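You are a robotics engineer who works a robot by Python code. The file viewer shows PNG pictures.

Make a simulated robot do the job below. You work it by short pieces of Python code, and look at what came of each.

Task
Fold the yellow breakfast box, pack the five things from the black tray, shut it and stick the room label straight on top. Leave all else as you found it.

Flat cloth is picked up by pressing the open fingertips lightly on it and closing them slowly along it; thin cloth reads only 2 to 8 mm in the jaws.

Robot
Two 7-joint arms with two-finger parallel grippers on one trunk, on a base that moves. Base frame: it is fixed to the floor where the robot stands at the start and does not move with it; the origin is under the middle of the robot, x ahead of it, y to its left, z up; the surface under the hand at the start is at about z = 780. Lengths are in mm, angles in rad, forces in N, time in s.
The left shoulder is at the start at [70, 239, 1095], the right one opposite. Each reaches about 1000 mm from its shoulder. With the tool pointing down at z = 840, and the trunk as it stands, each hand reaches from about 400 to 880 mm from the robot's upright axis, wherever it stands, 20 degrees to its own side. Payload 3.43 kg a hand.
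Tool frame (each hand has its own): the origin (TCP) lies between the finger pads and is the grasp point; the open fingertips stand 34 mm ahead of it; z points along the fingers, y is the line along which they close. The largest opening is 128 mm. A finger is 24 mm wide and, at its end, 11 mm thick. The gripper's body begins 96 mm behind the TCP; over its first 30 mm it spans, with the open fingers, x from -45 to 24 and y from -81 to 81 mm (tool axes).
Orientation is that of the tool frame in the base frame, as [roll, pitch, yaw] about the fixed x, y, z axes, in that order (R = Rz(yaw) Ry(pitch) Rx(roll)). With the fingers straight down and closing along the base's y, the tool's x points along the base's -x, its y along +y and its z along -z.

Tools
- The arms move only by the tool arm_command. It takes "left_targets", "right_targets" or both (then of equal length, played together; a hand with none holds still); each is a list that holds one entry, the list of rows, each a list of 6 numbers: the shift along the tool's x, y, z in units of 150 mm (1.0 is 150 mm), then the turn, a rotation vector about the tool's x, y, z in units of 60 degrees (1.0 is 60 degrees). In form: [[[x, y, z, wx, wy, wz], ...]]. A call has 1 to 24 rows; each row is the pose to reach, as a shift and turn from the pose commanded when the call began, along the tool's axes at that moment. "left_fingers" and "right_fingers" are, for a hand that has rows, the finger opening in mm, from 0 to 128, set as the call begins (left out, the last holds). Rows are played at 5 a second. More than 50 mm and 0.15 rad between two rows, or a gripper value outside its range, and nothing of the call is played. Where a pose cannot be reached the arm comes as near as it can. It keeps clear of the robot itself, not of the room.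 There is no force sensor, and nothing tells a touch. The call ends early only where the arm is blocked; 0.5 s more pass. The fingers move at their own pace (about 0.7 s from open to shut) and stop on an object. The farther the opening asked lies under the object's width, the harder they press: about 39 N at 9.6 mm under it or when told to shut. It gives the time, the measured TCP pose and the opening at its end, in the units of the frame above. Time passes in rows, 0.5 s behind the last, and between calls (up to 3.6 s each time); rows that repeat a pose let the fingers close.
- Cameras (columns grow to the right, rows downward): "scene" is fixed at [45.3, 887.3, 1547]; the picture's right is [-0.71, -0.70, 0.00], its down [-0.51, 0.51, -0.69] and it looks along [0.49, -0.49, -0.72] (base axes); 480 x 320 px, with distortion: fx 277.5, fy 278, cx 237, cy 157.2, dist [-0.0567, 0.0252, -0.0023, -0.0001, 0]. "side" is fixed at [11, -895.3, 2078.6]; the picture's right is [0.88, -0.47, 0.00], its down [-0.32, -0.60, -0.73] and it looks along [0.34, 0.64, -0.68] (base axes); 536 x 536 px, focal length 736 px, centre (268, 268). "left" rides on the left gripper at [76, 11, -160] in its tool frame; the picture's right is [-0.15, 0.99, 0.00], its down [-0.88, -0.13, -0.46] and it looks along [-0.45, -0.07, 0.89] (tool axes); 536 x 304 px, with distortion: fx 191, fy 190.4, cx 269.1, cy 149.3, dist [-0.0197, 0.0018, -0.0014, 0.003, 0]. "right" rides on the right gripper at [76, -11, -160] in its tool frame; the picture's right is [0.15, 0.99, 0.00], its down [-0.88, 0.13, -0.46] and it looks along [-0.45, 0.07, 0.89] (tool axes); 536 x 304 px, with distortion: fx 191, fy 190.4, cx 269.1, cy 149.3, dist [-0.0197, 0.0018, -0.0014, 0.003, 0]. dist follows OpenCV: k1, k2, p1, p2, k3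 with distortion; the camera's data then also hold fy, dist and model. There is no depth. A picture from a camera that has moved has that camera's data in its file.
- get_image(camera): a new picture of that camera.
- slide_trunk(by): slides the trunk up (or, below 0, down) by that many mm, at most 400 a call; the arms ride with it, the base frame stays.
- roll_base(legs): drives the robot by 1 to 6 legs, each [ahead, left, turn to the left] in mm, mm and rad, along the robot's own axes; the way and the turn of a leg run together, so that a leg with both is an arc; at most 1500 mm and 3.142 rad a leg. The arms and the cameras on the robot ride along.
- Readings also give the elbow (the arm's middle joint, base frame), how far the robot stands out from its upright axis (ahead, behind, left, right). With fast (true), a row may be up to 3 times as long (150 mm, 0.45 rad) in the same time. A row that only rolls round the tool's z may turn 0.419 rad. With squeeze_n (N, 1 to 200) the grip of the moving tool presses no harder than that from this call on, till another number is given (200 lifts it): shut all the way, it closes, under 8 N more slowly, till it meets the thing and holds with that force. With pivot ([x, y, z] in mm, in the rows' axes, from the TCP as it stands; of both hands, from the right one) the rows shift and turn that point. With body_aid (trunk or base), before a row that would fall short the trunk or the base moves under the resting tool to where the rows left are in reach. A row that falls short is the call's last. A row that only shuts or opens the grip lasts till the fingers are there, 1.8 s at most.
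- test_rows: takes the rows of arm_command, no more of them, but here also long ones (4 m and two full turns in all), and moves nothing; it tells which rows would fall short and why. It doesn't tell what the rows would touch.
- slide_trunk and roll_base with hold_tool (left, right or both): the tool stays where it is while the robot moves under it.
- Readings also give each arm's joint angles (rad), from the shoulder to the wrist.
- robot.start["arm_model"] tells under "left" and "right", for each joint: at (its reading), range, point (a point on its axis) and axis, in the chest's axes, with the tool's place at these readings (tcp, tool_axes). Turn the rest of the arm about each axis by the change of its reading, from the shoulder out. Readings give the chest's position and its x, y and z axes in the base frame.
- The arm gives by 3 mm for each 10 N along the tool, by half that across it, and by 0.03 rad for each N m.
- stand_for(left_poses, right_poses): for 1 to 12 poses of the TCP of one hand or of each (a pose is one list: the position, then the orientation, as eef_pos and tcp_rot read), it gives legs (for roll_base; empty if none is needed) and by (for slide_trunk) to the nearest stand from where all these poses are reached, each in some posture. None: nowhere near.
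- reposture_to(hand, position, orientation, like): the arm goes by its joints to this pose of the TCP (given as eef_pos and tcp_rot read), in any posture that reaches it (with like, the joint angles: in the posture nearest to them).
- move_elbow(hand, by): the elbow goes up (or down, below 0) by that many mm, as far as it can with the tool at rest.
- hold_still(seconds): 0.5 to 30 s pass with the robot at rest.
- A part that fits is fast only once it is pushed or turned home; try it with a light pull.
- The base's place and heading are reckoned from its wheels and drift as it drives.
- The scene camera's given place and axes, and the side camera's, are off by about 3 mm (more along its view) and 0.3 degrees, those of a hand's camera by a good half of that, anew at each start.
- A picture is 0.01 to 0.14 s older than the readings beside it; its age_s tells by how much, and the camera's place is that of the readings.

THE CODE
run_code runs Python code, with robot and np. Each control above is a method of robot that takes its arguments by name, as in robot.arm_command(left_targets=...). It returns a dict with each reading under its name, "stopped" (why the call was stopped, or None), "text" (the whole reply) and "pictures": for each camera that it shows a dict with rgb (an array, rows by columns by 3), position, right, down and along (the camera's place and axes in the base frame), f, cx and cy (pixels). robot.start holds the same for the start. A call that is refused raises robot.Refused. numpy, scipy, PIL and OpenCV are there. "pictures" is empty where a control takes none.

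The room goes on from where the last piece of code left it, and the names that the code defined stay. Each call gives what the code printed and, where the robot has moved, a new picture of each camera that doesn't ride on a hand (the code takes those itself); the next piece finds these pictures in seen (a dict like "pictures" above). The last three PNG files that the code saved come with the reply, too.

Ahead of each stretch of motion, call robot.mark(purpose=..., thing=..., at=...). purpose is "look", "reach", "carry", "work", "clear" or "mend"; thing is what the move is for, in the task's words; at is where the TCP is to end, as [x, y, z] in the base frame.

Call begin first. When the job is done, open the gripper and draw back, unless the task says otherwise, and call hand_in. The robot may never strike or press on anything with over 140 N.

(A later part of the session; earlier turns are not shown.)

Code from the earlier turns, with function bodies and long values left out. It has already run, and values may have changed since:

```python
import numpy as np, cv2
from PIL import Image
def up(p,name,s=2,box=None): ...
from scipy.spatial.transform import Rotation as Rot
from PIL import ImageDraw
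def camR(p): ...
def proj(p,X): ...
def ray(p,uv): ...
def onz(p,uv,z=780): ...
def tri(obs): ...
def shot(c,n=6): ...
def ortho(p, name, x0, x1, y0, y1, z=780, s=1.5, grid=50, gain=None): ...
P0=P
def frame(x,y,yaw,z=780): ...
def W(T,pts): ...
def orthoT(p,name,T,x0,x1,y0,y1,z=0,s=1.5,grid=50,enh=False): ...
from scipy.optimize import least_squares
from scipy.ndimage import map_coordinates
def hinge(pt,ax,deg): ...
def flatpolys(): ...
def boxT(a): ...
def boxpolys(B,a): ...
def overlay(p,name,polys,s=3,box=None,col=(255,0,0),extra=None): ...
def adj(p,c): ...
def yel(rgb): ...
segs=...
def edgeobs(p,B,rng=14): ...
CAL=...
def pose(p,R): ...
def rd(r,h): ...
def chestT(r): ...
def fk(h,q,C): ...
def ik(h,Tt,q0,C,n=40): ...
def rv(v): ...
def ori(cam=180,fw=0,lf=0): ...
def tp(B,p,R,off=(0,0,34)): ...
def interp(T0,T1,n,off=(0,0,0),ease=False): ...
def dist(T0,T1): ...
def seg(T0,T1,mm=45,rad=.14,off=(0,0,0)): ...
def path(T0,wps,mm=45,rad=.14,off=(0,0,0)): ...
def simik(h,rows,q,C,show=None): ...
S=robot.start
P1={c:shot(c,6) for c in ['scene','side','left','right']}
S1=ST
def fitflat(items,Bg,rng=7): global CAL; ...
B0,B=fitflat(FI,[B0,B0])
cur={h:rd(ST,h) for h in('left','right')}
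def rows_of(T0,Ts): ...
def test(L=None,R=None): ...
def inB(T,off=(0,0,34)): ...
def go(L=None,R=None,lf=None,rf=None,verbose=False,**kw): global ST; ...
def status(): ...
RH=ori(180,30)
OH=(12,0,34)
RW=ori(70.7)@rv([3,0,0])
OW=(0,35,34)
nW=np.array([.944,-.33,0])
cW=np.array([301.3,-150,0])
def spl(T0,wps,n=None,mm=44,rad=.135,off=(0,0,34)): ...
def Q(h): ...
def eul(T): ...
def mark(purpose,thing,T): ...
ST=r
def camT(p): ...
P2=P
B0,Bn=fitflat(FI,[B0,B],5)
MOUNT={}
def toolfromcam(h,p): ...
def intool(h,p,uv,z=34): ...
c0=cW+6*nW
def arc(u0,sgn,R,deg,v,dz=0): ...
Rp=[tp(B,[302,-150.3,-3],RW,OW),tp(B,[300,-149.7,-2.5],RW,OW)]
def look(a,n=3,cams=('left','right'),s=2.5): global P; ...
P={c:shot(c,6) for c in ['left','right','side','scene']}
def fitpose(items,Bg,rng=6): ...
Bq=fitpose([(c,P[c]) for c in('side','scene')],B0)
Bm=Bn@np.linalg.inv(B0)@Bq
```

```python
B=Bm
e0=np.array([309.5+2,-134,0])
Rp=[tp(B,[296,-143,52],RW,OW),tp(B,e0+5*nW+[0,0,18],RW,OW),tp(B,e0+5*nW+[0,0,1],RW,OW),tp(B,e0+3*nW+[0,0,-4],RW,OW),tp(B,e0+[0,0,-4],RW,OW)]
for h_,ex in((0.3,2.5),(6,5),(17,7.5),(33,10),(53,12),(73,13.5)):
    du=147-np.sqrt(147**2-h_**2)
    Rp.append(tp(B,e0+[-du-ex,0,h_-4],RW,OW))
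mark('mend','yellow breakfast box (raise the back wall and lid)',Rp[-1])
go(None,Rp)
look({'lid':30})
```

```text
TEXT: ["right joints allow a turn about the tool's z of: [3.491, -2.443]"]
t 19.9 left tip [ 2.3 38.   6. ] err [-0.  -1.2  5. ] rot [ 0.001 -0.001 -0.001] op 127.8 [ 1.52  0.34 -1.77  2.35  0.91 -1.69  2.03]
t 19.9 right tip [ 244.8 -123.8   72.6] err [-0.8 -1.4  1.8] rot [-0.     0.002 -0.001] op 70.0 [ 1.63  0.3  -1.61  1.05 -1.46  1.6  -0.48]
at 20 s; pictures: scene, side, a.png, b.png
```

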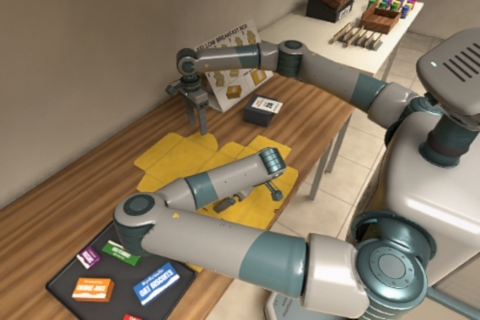

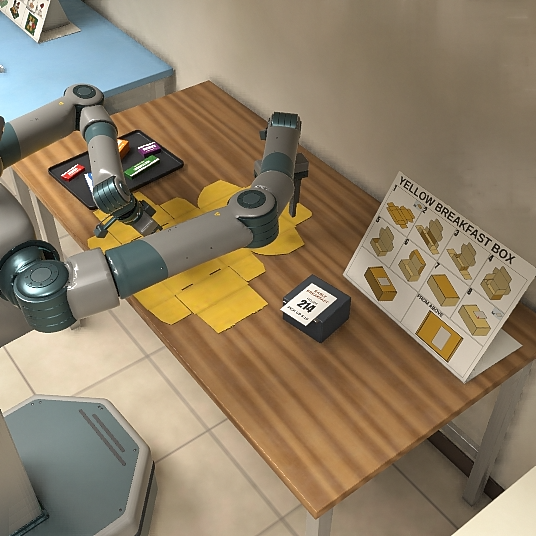

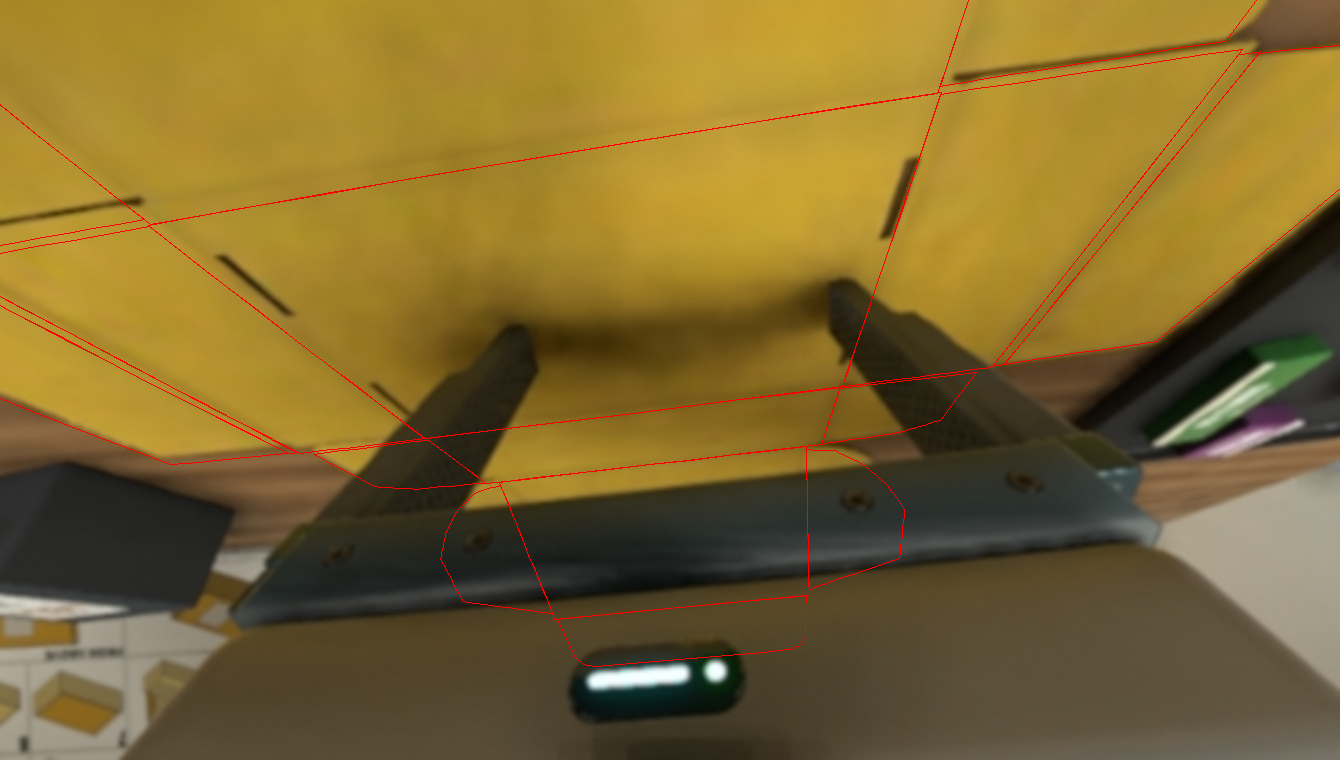

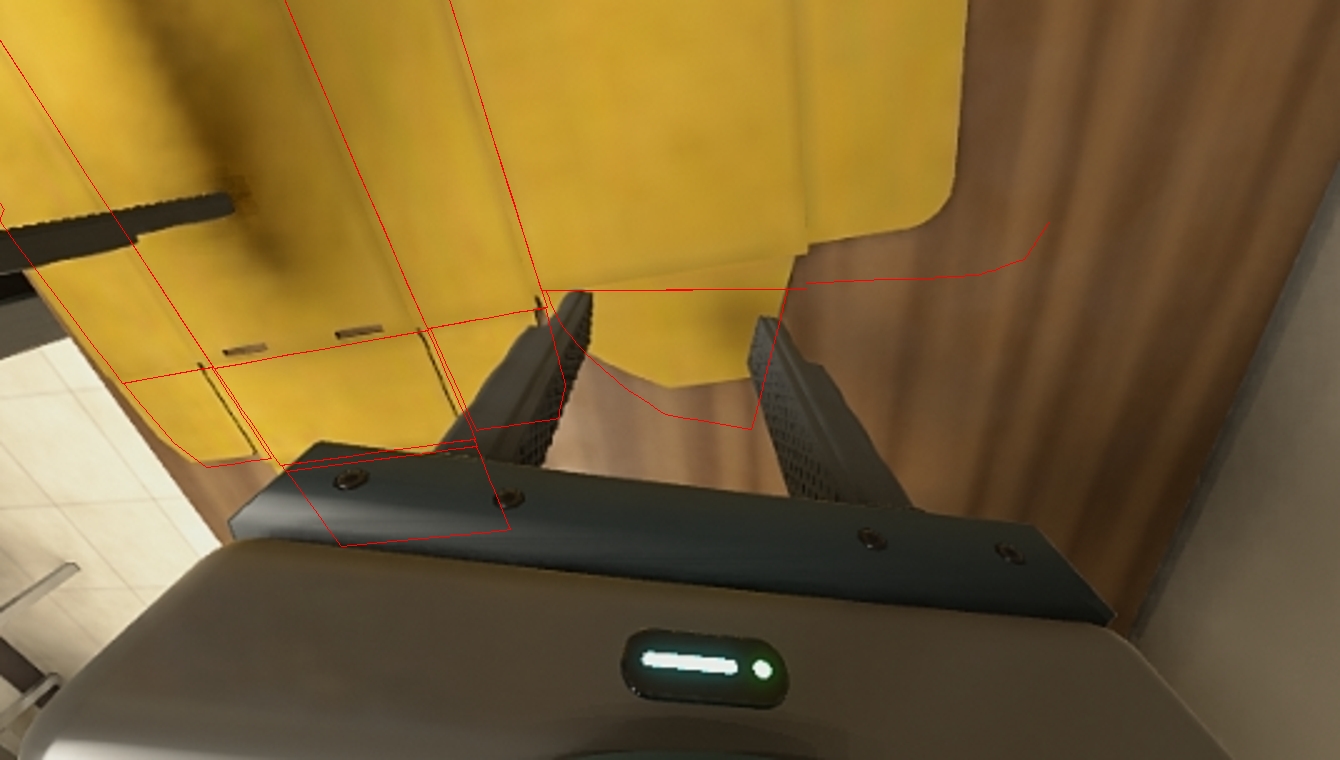

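```python
P={c:shot(c,5) for c in ['left','right','side','scene']}
Bq2=fitpose([(c,P[c]) for c in('side','scene')],Bq@frame(-4,2,-.02,0),9);D=np.linalg.inv(Bq)@Bq2;print(D[:2].round(4),W(D,[309.5,-134,0]))
Bm=Bn@np.linalg.inv(B0)@Bq2
overlay(adj(P['right'],CAL['right']),'a.png',boxpolys(Bm,{}),4,(60,0,420,210))
overlay(adj(P['side'],CAL['side']),'b.png',boxpolys(Bq2,{}),5,(80,165,325,340))
print(inB(cur['right'],OW),inB(rd(ST,'right'),OW),inB(toolfromcam('right',P['right']),OW))
print(inB(cur['left'],OH),inB(rd(ST,'left'),OH),inB(toolfromcam('left',P['left']),OH))
print(ST['text'])
```

```text
[463.346 478.414   0.202] [69, 50] 0.705963368810822
[[ 1.     0.02   0.    -4.484]
 [-0.02   1.     0.     2.187]] [ 302.335 -137.842    0.   ]
[ 278.593 -134.      69.   ] [ 277.744 -135.398   70.696] [ 275.427 -135.011   71.052]
[-8.055 39.029 -4.975] [-8.086 37.894  0.019] [-7.727 38.805 -1.208]
time_s: 19.9
left_eef_pos: [445.8, 511.9, 817.7]
left_tcp_rot: [3.141, 0.525, -2.918]
left_opening: 127.8
left_joint angles: [1.522, 0.34, -1.77, 2.351, 0.913, -1.691, 2.032]
left_elbow: [374.0, 816.3, 1065.9]
right_eef_pos: [735.9, 409.8, 888.8]
right_tcp_rot: [-3.087, 0.001, 1.45]
right_opening: 70.0
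right_joint angles: [1.632, 0.297, -1.611, 1.049, -1.463, 1.604, -0.48]
right_elbow: [527.1, 146.2, 1121.0]
right joints allow a turn about the tool's z of: [3.491, -2.443]
trunk travel left (down, up): [-575.0, 365.0]
robot x, y, heading: [-21.5, 368.4, 0.221]
stands out: [825.0, 299.0, 429.0, 409.0]
chest position: [-18.0, 369.8, 1095.3]
chest axes: [[0.9765, 0.2155, -0.0031], [-0.2155, 0.9765, 0.0001], [0.0031, 0.0006, 1.0]]
at 20 s; pictures: a.png, b.png
```

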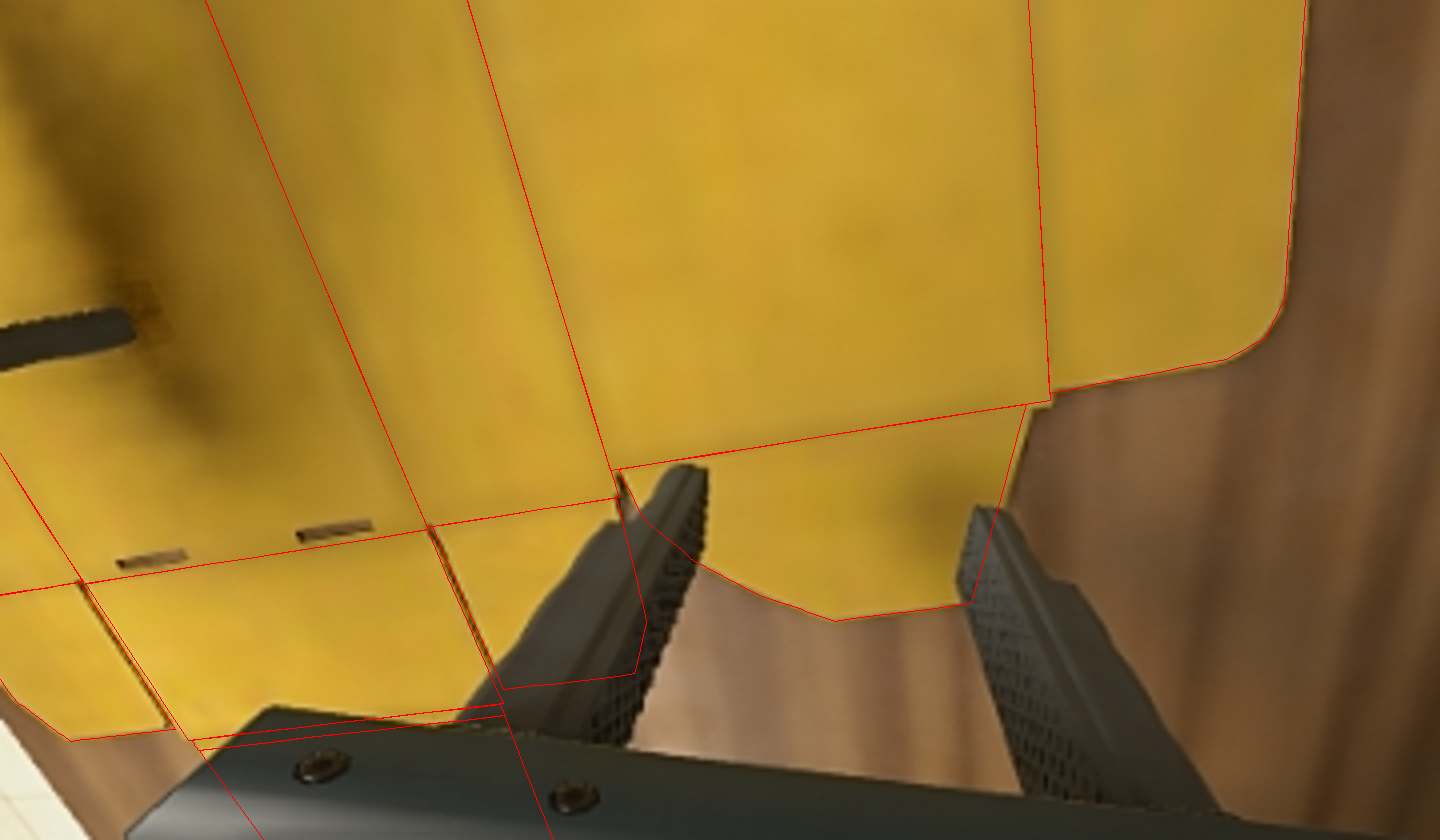

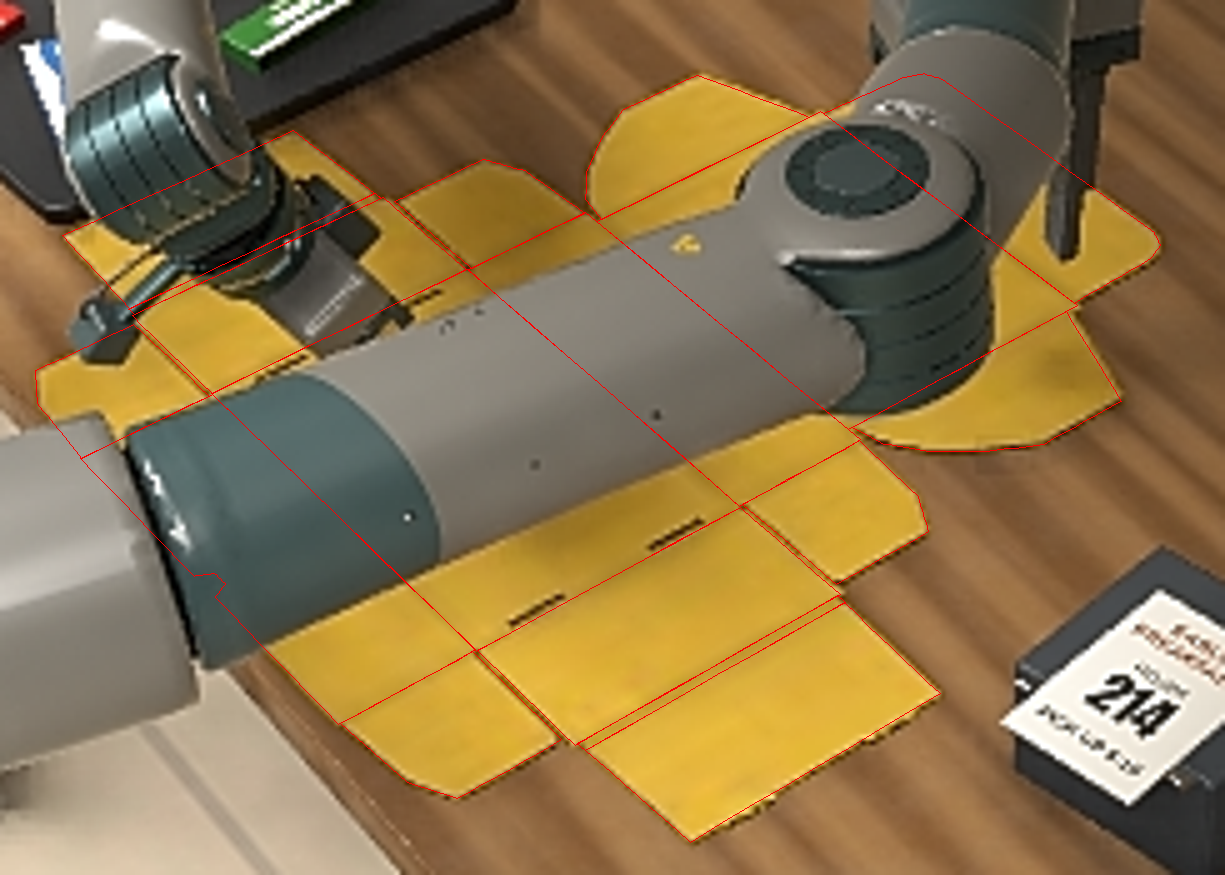

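```python
B=Bm
def tableedge(p,c,ys,xr=(230,420)):
    q=adj(p,CAL[c]);f=q['rgb'].astype(float);Y=(f[...,0]-f[...,2])/(f.sum(-1)+1);out=[]
    for y in ys:
        x0=369-0.144*y;xs=np.arange(x0-14,x0+9,.25);uv=proj(q,np.c_[xs,np.full_like(xs,y),np.full_like(xs,780)])
        if uv.min()<1 or uv[:,0].max()>Y.shape[1]-2 or uv[:,1].max()>Y.shape[0]-2: continue
        G=map_coordinates(f[...,2],[uv[:,1],uv[:,0]],order=1)
        if G[:8].mean()-G[-8:].mean()<50: continue
        out.append((y,xs[np.argmax(G<(G[:8].mean()+G[-8:].mean())/2)]))
    return np.array(out)
for p_,c in((P0['left'],'left'),(P1['left'],'left')):
    e=tableedge(p_,c,range(-50,1100,25));k=np.polyfit(e[:,0],e[:,1],1);print(len(e),k,np.degrees(np.arctan(-k[0])),np.std(np.polyval(k,e[:,0])-e[:,1]),np.polyval(k,450))
TE=frame(np.polyval(k,450),450,np.arctan(-k[0]),780)
print(np.linalg.inv(TE)@B)
orthoT(adj(P1['left'],CAL['left']),'a.png',TE,-40,100,-350,450,s=1.8,grid=20)
orthoT(adj(P1['side'],CAL['side']),'b.png',TE,-40,100,-500,300,s=1.8,grid=20)
```

```text
28 [ -0.15 363.85] 8.546498924799053 1.9533548861895054 296.2240147783251
2 [ -0.154 365.   ] 8.754772989798976 5.684341886080802e-14 295.7000000000003
[[  0.999  -0.045   0.    170.305]
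 [  0.045   0.999   0.      3.423]
 [  0.      0.      1.      2.245]
 [  0.      0.      0.      1.   ]]
at 20 s; pictures: a.png, b.png
```

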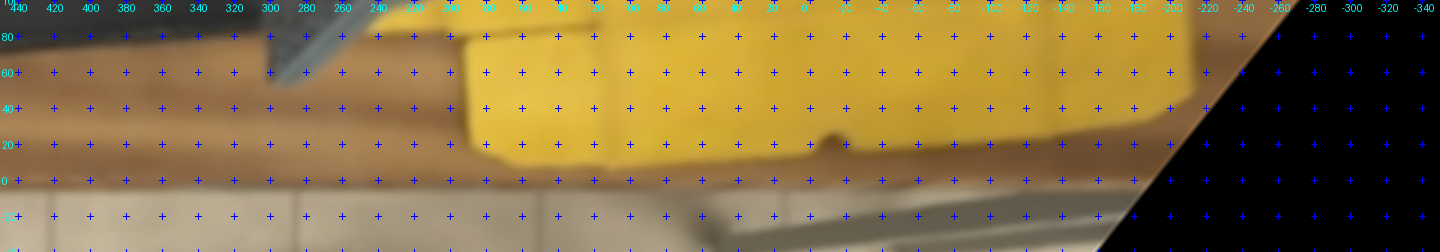

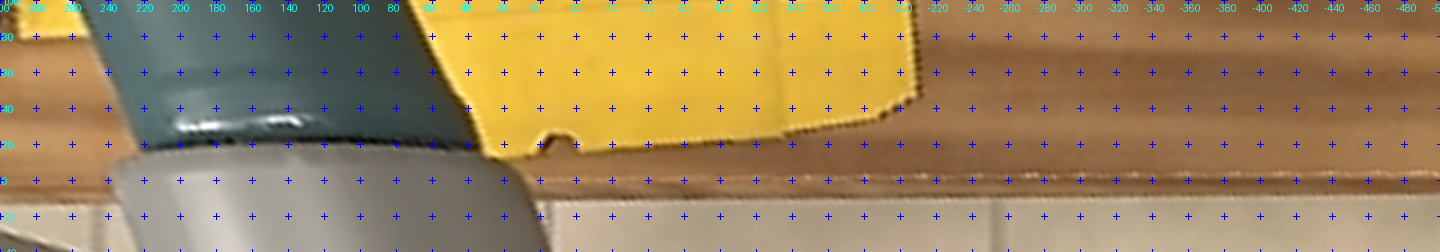

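```python
def zoom(p,name,box,s,step=10):
    im=Image.fromarray(p['rgb']).crop(box);im=im.resize((im.width*s,im.height*s),Image.BICUBIC);d=ImageDraw.Draw(im)
    for x in range(-(-box[0]//step)*step,box[2],step):
        d.text(((x+.5-box[0])*s-8,0),str(x),fill=(0,255,255))
        for y in range(-(-box[1]//step)*step,box[3],step):
            u,v=(x+.5-box[0])*s,(y+.5-box[1])*s;d.line([u-2,v,u+2,v],fill=(0,255,255));d.line([u,v-2,u,v+2],fill=(0,255,255))
    for y in range(-(-box[1]//step)*step,box[3],step): d.text((0,(y+.5-box[1])*s-5),str(y),fill=(0,255,255))
    im.save(name)
zoom(P1['side'],'a.png',(270,265,360,350),10)
zoom(P0['right'],'b.png',(245,30,340,135),10)
zoom(P1['scene'],'c.png',(235,85,295,135),14)
```

```text
at 20 s; pictures: a.png, b.png, c.png
```

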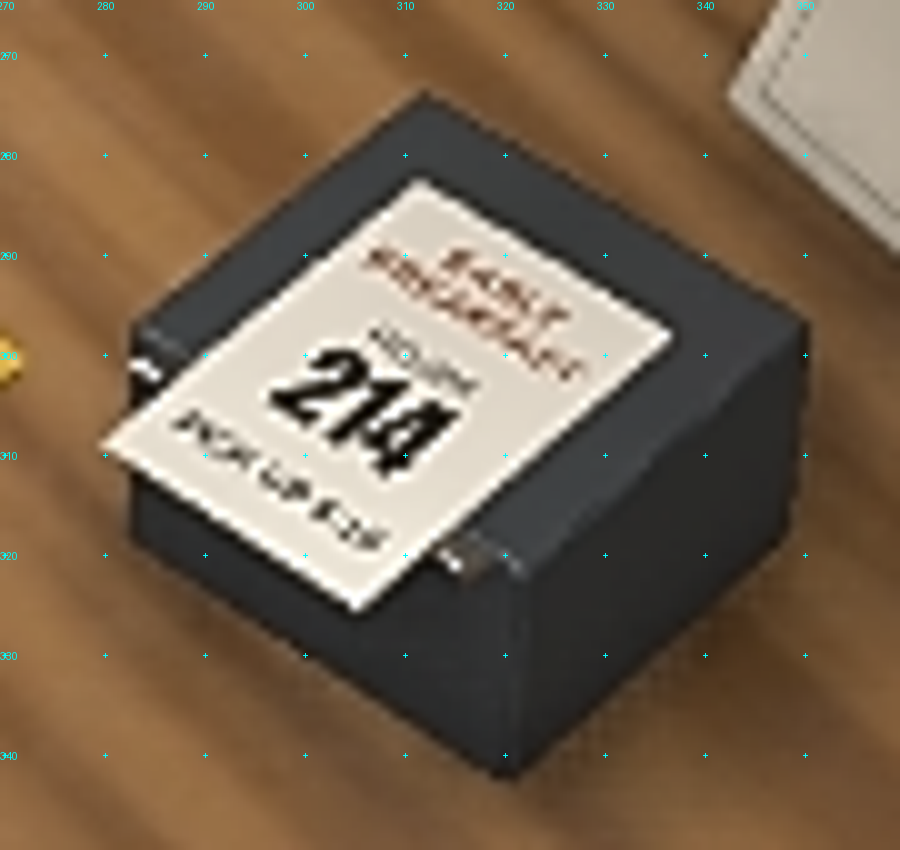

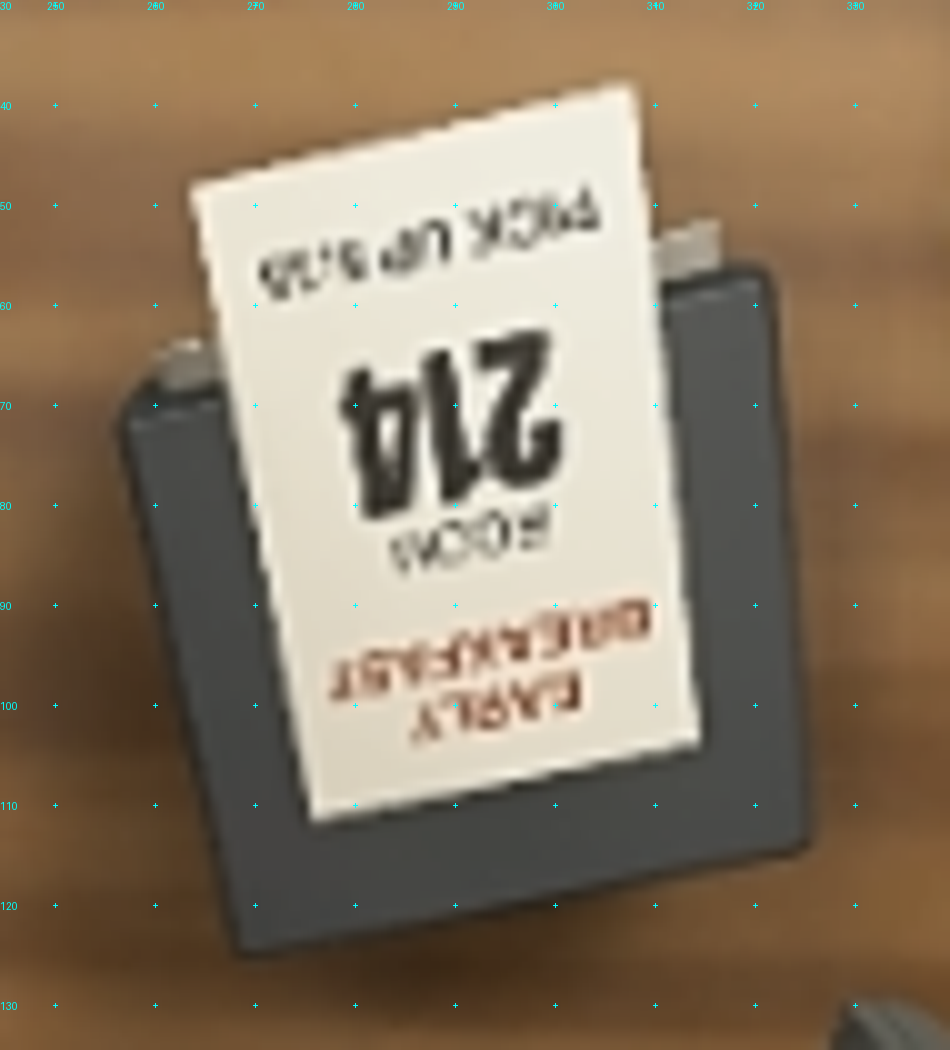

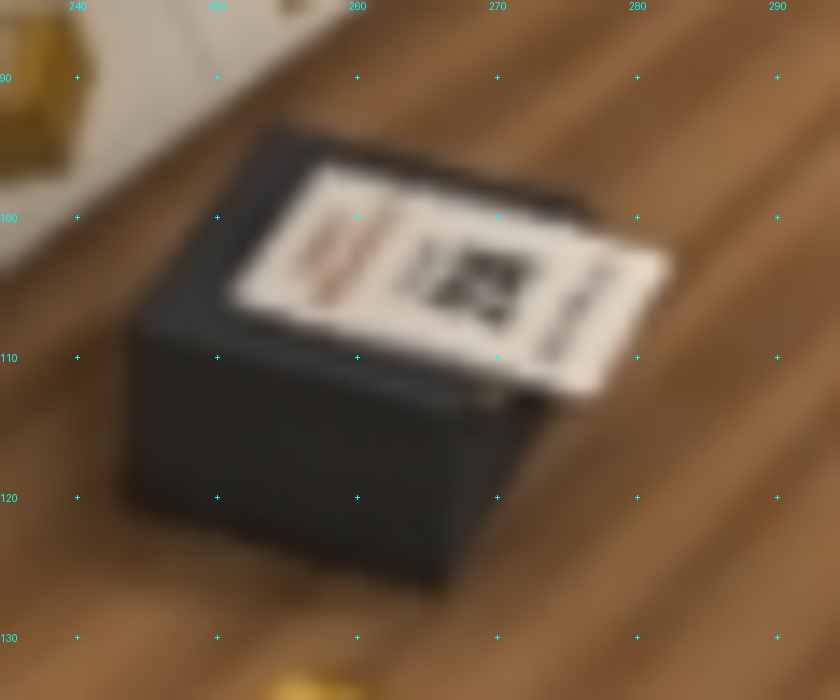

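```python
A=lambda c,p: adj(p,CAL[c])
sd,rg_,sc=A('side',P1['side']),A('right',P0['right']),A('scene',P1['scene'])
LAB=[]
for a,b,c in [((279.2,309),(307.8,37.3),(277,113)),((305.2,326),(263.3,47.8),(282.8,102.7)),((337,298),(275.6,112),(257.5,96)),((311.3,282),(314.7,103.8),(250.5,105.8))]:
    X,e=tri([(sd,a),(rg_,b),(sc,c)]);LAB.append(X);print(X,np.array(e).ravel())
LAB=np.array(LAB);print([np.linalg.norm(LAB[i]-LAB[i-1]) for i in range(4)])
DISP=np.array([onz(rg_,uv,LAB[2,2]-1) for uv in[(322,56),(256,69.5),(268,125.3),(325.8,114.5)]]);print(DISP)
TE=frame(296.6,450,np.radians(8.7),780)
Bt=TE@frame(42,-15,0,B[2,3]-780)
print('in new box frame',W(np.linalg.inv(Bt),LAB),W(np.linalg.inv(Bt),DISP))
Rp_=frame(*ST['robot x, y, heading'],0);M=Bt@np.linalg.inv(B);C=M@chestT(ST)
q=Q('right');T=M@cur['right']
for nm,Tn in [('up',tp(Bt,[150,-240,90],ori(90,0,-40))),('bear',tp(Bt,[120,-215,14],ori(90,0,-74))),('bwall',tp(Bt,[120,-105,14],ori(90,0,-74))),('bwall90',tp(Bt,[65,-105,60],ori(90,0,-85))),('out',tp(Bt,[0,-230,60],ori(90,0,-85))),
   ('front0',tp(Bt,[-140,-230,-25],ori(90,0,-85))),('front',tp(Bt,[-140,-100,-25],ori(90,0,-85))),('front2',tp(Bt,[-66,-100,60],ori(90,0,-85))),('side',tp(Bt,[-63,-280,-20],ori(90,0,-50))),('side2',tp(Bt,[0,-130,150],ori(90,0,-50))),('side3',tp(Bt,[0,-120,20],ori(180)))]:
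    q=simik('right',seg(T,Tn),q,C,nm);T=Tn
D=np.linalg.inv(Rp_)@M@Rp_;th=np.arctan2(D[1,0],D[0,0]);V=np.array([[np.sin(th),np.cos(th)-1],[1-np.cos(th),np.sin(th)]])/th
leg=[*np.linalg.solve(V,D[:2,3]),th];print(leg)
```

```text
[578.971 116.282 853.206] [-0.1  0.3  0.1 -0.4 -0.2 -0.1]
[605.62   43.361 853.831] [-0.  -0.1 -0.3 -0.3 -0.1  0. ]
[714.531  83.224 855.368] [ 0.1 -0.1  0.  -0.   0.   0. ]
[688.246 156.829 854.394] [-0.   0.3  0.4  0.3  0.1 -0.1]
[np.float64(116.56073682223489), np.float64(77.64058988865843), np.float64(115.98689979657628), np.float64(78.16374904749938)]
[[603.913 147.409 854.368]
 [642.388  35.601 854.368]
 [744.742  72.318 854.368]
 [705.487 183.261 854.368]]
in new box frame [[ 186.644 -357.59    70.961]
 [ 201.956 -433.703   71.585]
 [ 315.643 -410.773   73.123]
 [ 300.794 -334.039   72.149]] [[ 216.006 -330.594   72.123]
 [ 237.127 -446.935   72.123]
 [ 343.857 -426.123   72.123]
 [ 321.835 -310.518   72.123]]
up right n 6 err 0.0 margin 0.47 [ 1.37  0.95 -1.29  1.55 -1.11  1.29 -1.02] elbow [ 285. -151. 1047.]
bear right n 5 err 0.0 margin 0.79 [ 0.88  0.95 -1.08  1.41 -0.6   1.13 -1.61] elbow [ 235. -161.  933.]
bwall right n 3 err 0.0 margin 0.95 [ 0.92  0.83 -1.15  1.54 -0.7   0.91 -1.48] elbow [ 262. -122.  916.]
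bwall90 right n 2 err 0.0 margin 0.79 [ 0.76  0.91 -1.03  1.72 -0.54  0.86 -1.57] elbow [ 221. -154.  901.]
out right n 4 err 0.0 margin 0.74 [ 0.57  1.18 -0.91  1.77 -0.36  1.04 -1.76] elbow [ 143. -233.  948.]
front0 right n 4 err 0.0 margin 0.56 [ 0.19  1.32 -0.93  1.95 -0.25  0.93 -2.18] elbow [  74. -267.  968.]
front right n 3 err 0.0 margin 0.39 [ 0.32  1.11 -1.06  2.12 -0.49  0.59 -1.95] elbow [ 107. -224.  896.]
front2 right n 3 err 0.0 margin 0.38 [ 0.6   1.11 -1.06  2.12 -0.5   0.62 -1.67] elbow [ 156. -216.  926.]
side right n 5 err 0.0 margin 0.40 [ 0.85  1.4  -1.23  2.06 -0.98  0.87 -1.32] elbow [ 115. -269. 1035.]
side2 right n 6 err 0.0 margin 0.35 [ 1.26  1.06 -1.14  2.14 -1.16  1.03 -0.59] elbow [ 246. -189. 1035.]
side3 right n 13 err 0.0 margin 0.34 [ 1.42  0.58 -1.45  2.1  -1.66  1.67 -1.61] elbow [ 363.  -14. 1042.]
[np.float64(-128.2390165659696), np.float64(9.979527628492159), np.float64(-0.04581112570818698)]
at 20 s; pictures: none, as the robot has not moved
```

```python
mark('work','yellow breakfast box (draw its front over the table edge)',M@cur['left'])
old=frame(*ST['robot x, y, heading'],0);oldm={h:rd(ST,h) for h in cur}
r=robot.roll_base(legs=[[float(x) for x in leg]]);ST=r;print(r['text'])
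new=frame(*ST['robot x, y, heading'],0);Mv=new@np.linalg.inv(old)
for h in cur: cur[h]=Mv@cur[h]
B=Mv@B
status()
look({})
```

```text
time_s: 21.5
left_eef_pos: [321.6, 476.5, 817.8]
left_tcp_rot: [-3.141, 0.528, -2.959]
left_opening: 127.7
left_joint angles: [1.52, 0.339, -1.772, 2.349, 0.909, -1.695, 2.035]
left_elbow: [261.0, 783.0, 1070.3]
right_eef_pos: [604.9, 360.9, 888.3]
right_tcp_rot: [-3.086, 0.0, 1.406]
right_opening: 70.0
right_joint angles: [1.634, 0.297, -1.611, 1.051, -1.463, 1.604, -0.48]
right_elbow: [385.1, 108.0, 1121.7]
trunk travel left (down, up): [-577.0, 363.0]
robot x, y, heading: [-157.4, 357.5, 0.172]
stands out: [825.0, 299.0, 429.0, 409.0]
chest position: [-149.9, 354.3, 1096.2]
chest axes: [[0.9849, 0.1728, -0.0032], [-0.1728, 0.9849, 0.0001], [0.0031, 0.0005, 1.0]]
t 21.5 left tip [11.1 33.8  6.2] err [ 5.  -3.3  5.2] rot [-0.    -0.004  0.006] op 127.7 [ 1.52  0.34 -1.77  2.35  0.91 -1.7   2.04]
t 21.5 right tip [ 255.3 -122.5   72.1] err [ 2.8 -2.7  1.3] rot [0.001 0.003 0.004] op 70.0 [ 1.63  0.3  -1.61  1.05 -1.46  1.6  -0.48]
at 22 s; pictures: scene, side, a.png, b.png
```

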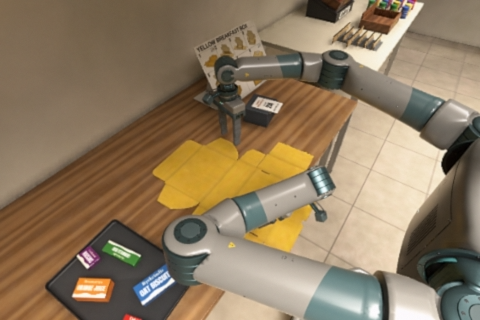

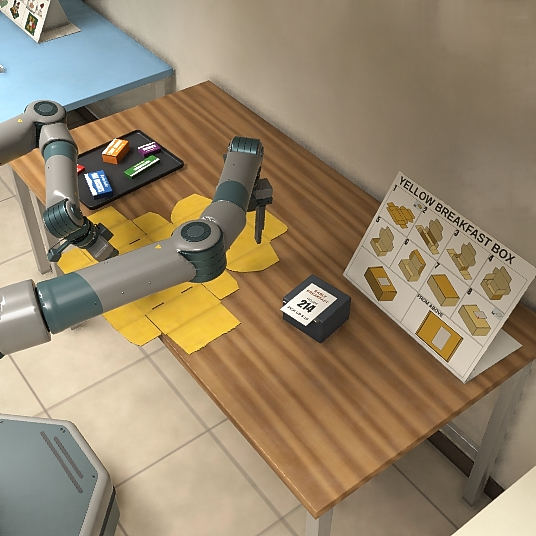

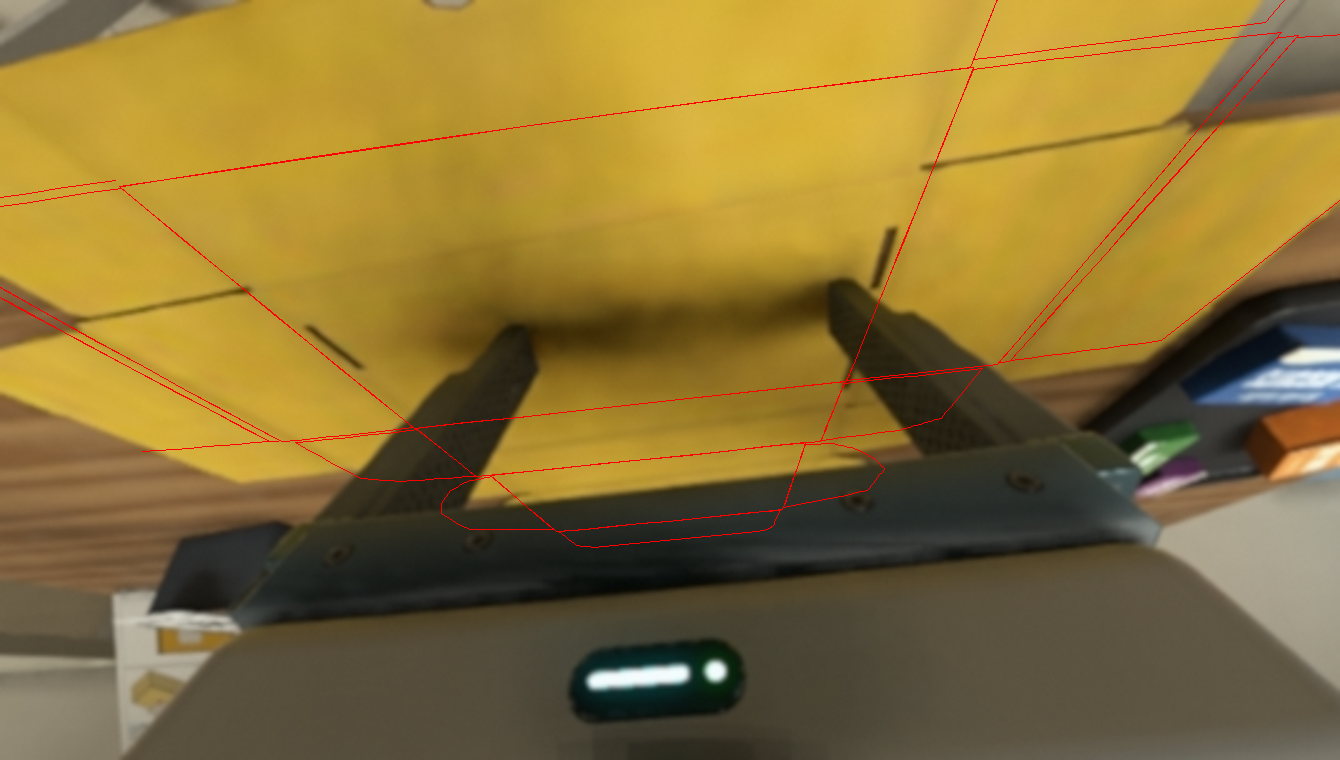

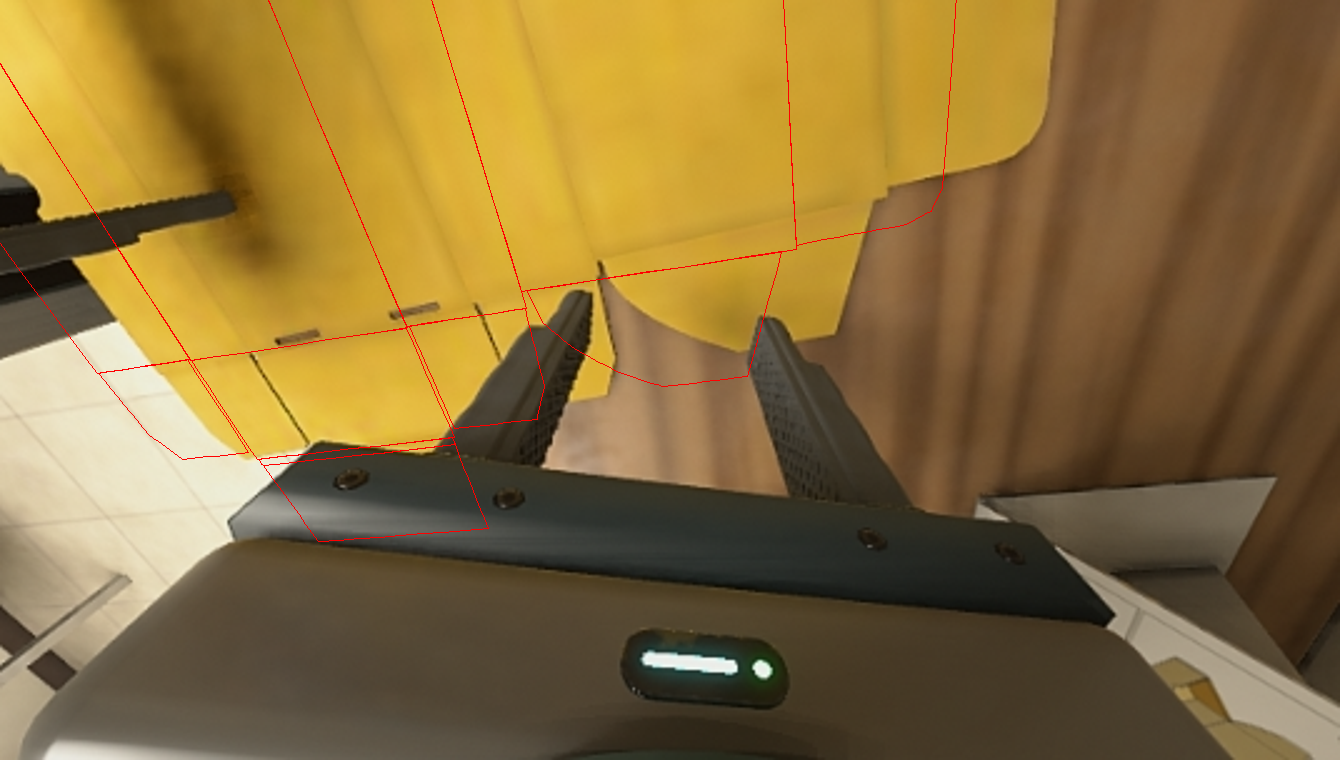

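```python
P={c:shot(c,5) for c in ['left','right','side','scene']}
Bw=B@frame(48,0,0.03,0)
for rng in(14,8,5): Bw=fitpose([(c,P[c]) for c in('side','scene')],Bw,rng)
Bh=Bw.copy()
for rng in(8,5): Bh=fitpose([(c,P[c]) for c in('left','right')],Bh,rng)
print(np.linalg.inv(TE)@Bw,np.linalg.inv(Bw)@Bh)
overlay(A('left',P['left']),'a.png',boxpolys(Bh,{}),2.5)
overlay(A('right',P['right']),'b.png',boxpolys(Bh,{}),2.5)
overlay(A('side',P['side']),'c.png',boxpolys(Bw,{}),5,(40,175,310,370))
B=Bh;status()
print(inB(toolfromcam('left',P['left']),OH),inB(toolfromcam('right',P['right'])),inB(cur['right']),W(np.linalg.inv(B),ST['chest position']))
```

```text
[373.023 451.021   0.213] [83, 69] 0.8718439585760942
[372.993 450.948   0.213] [78, 63] 0.5764336280446232
[372.958 450.912   0.214] [67, 29] 0.30232206598023315
[371.448 453.1     0.209] [27, 18] 1.1097132781558137
[371.543 452.616   0.21 ] [19, 25] 0.5044188318380323
[[  0.998  -0.062   0.     75.618]
 [  0.062   0.998   0.    -10.649]
 [  0.      0.      1.      2.245]
 [  0.      0.      0.      1.   ]] [[ 1.     0.004  0.    -1.022]
 [-0.004  1.     0.     1.965]
 [ 0.     0.     1.     0.   ]
 [ 0.     0.     0.     1.   ]]
t 21.5 left tip [-26.7  33.3   6.2] err [ 4.8 -3.6  5.2] rot [-0.001 -0.004  0.006] op 127.7 [ 1.52  0.34 -1.77  2.35  0.91 -1.7   2.04]
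t 21.5 right tip [ 207.4 -137.6   72.1] err [ 2.6 -2.9  1.3] rot [0.001 0.003 0.004] op 70.0 [ 1.63  0.3  -1.61  1.05 -1.46  1.6  -0.48]
[-36.481  35.093  -1.65 ] [ 206.713 -137.617   72.449] [ 204.764 -134.713   70.832] [-530.484   12.46   313.955]
at 22 s; pictures: a.png, b.png, c.png
```

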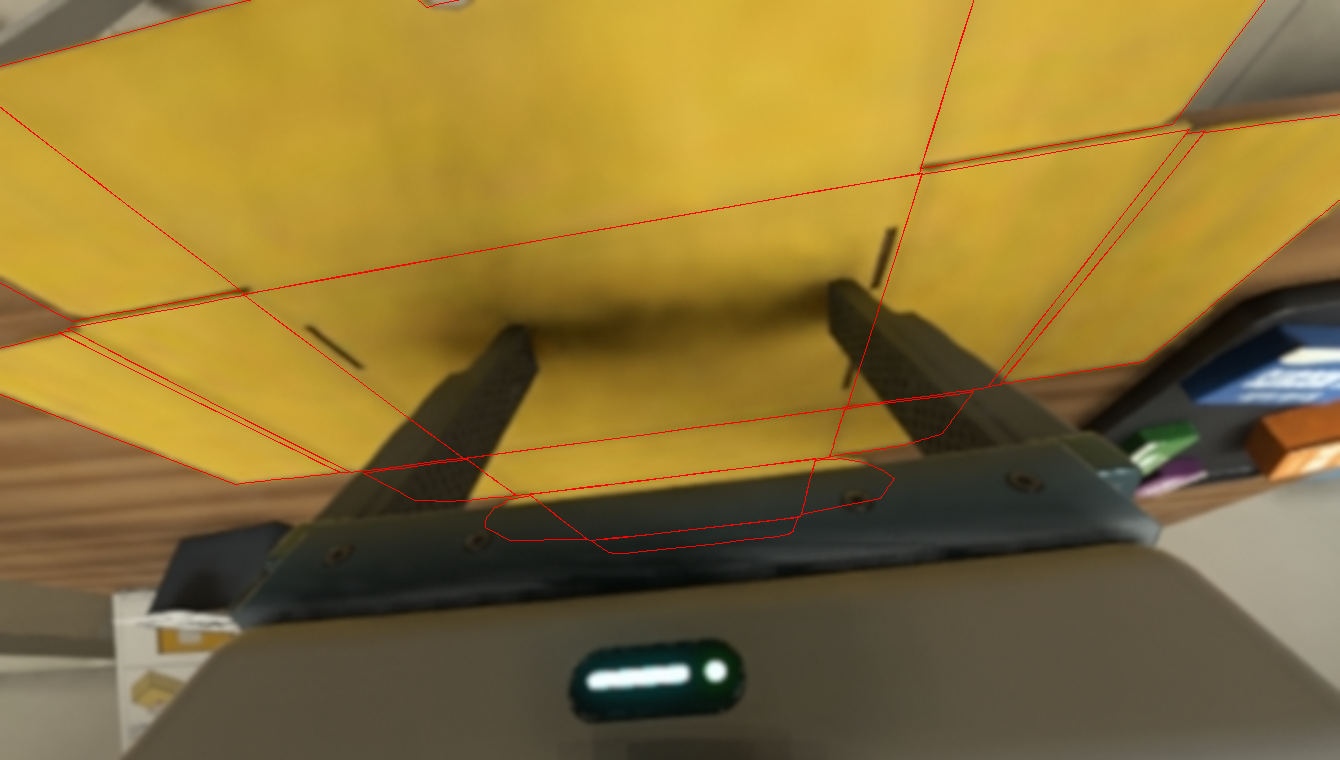

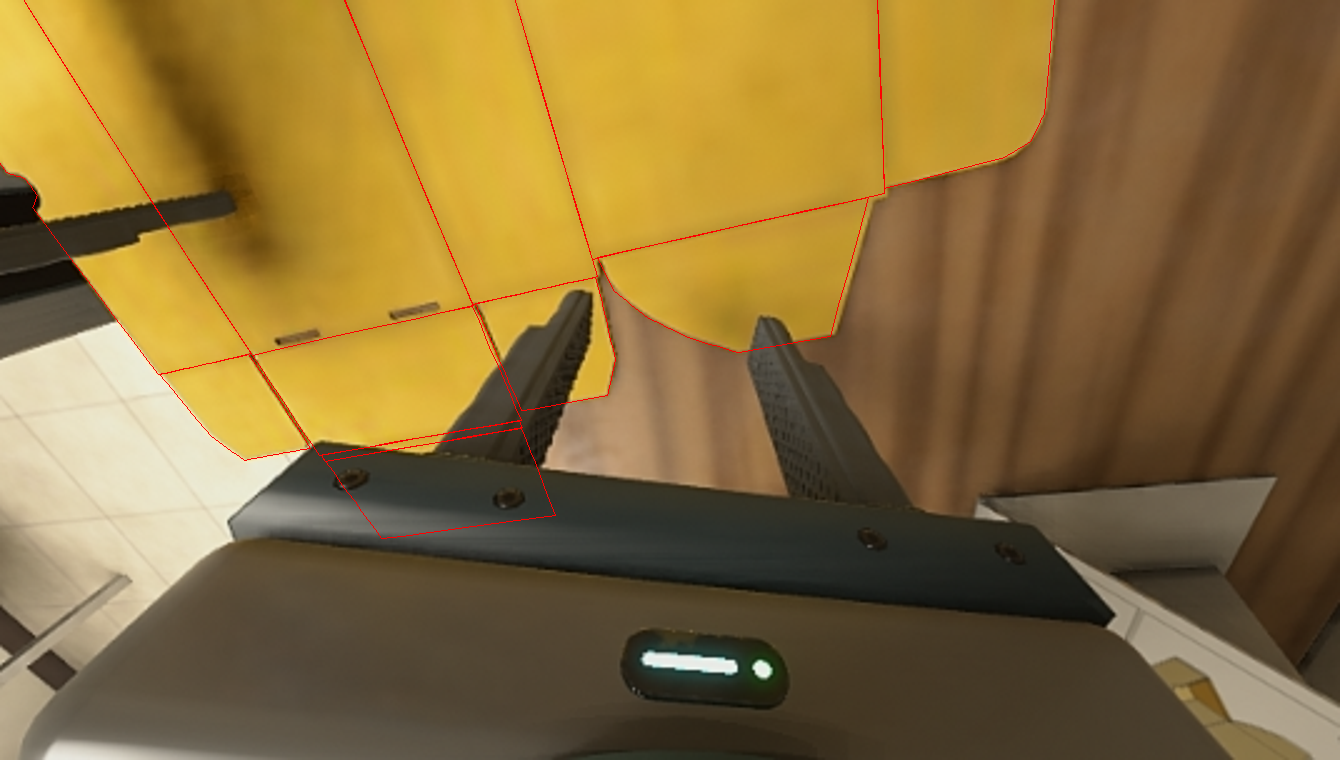

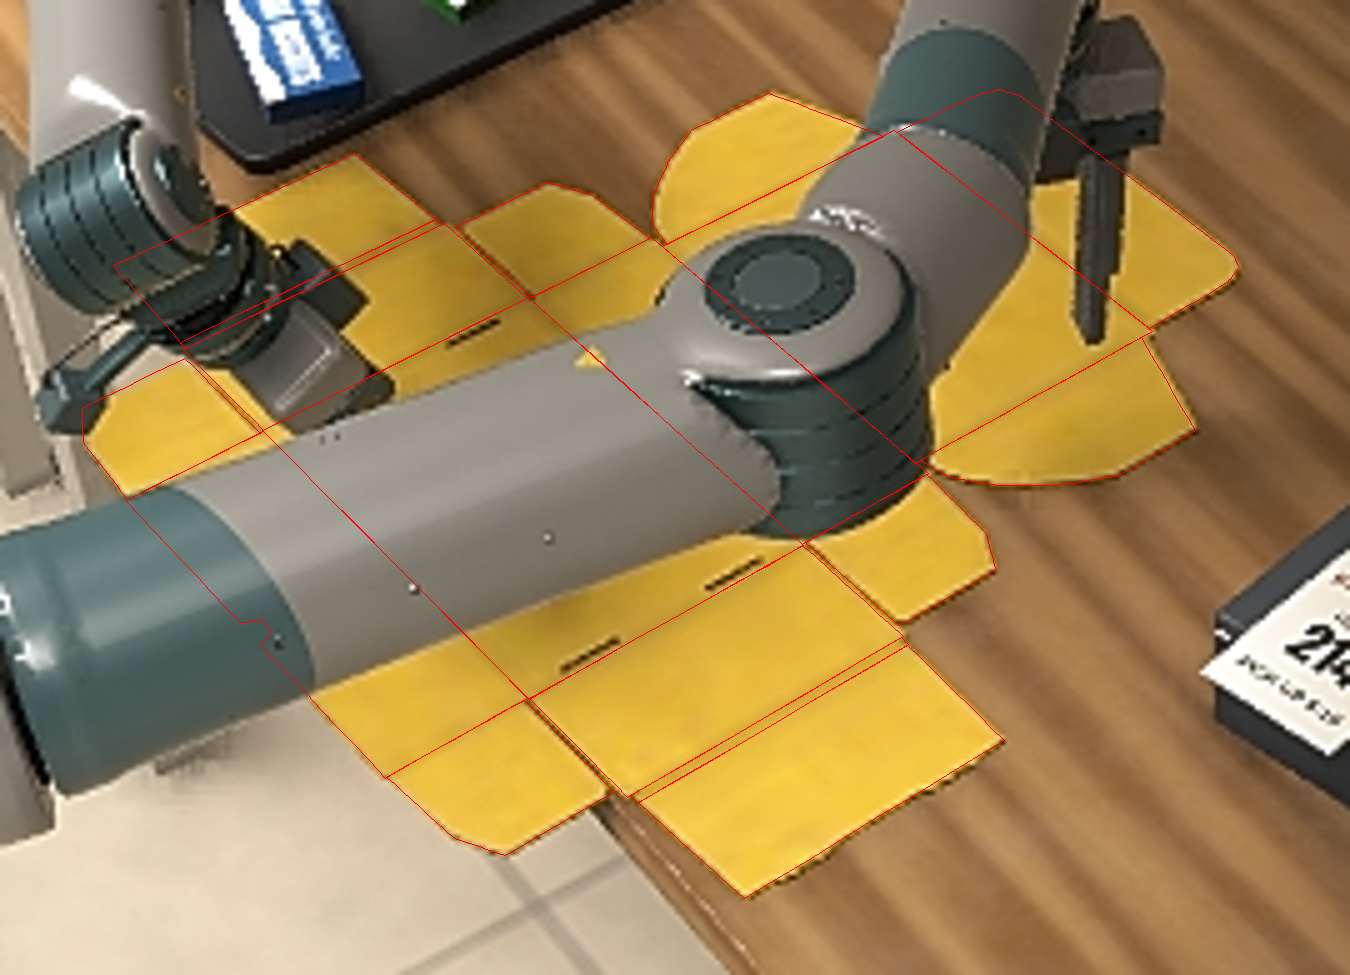

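```python
# commanded poses ride with the chest: take them over from the readings
cur['right']=pose(toolfromcam('right',P['right'])[:3,3]+B[:3,:3]@[2.5,1,-1.7],rd(ST,'right')[:3,:3])
cur['left']=pose(toolfromcam('left',P['left'])[:3,3]+B[:3,:3]@[-0.5,0,-3.8],rd(ST,'left')[:3,:3])
e0=np.array([311.5,-136,0])
Rp=spl(cur['right'],[tp(B,e0+8*nW+[-15,0,30],RW,OW),tp(B,e0+7*nW+[0,0,6],RW,OW)],off=OW)
Rp+=[tp(B,e0+6*nW+[0,0,-3],RW,OW),tp(B,e0+[1,0,-3.7],RW,OW)]+[tp(B,e0+np.array([-42,-5,0])*t+[0,0,-3.7],RW,OW) for t in(.25,.5,.75,1)]
Bp=B@frame(-34,14,-.062,0)
l0=inB(cur['left'],OH)
Lp=[cur['left']@np.eye(4)];Lp[0][2,3]+=12
Lp+=interp(Lp[0],tp(Bp,[-73,30,12],RH,OH),len(Rp)-1,ease=True)
simik('left',Lp,Q('left'),chestT(ST));simik('right',Rp,Q('right'),chestT(ST))
test(Lp,Rp)
```

```text
left n 9 err 11.3 margin 0.00 [ 1.62  0.28 -1.87  2.51  0.95 -1.71  2.26] elbow [ 273.  760. 1107.]
 right n 9 err 12.3 margin 0.29 [ 1.53  0.18 -1.65  0.8  -1.49  1.52 -0.65] elbow [ 385.  157. 1078.]
left hand would fall short: row 8, 9 (row 8: joint 4 at its end (1 is at the shoulder); short by 5.0 mm and 0.0 rad; the last pose is in reach with the trunk moved by 50.0 mm; with body_aid the robot looks for a place from which the rows are in reach)
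right hand would fall short: row 3, 4, 5 (row 3: the arm is stretched; short by 13.0 mm and 0.0 rad; another posture of the arm reaches the last pose; with body_aid the robot looks for a place from which the rows are in reach)
at 22 s; pictures: scene, side
```

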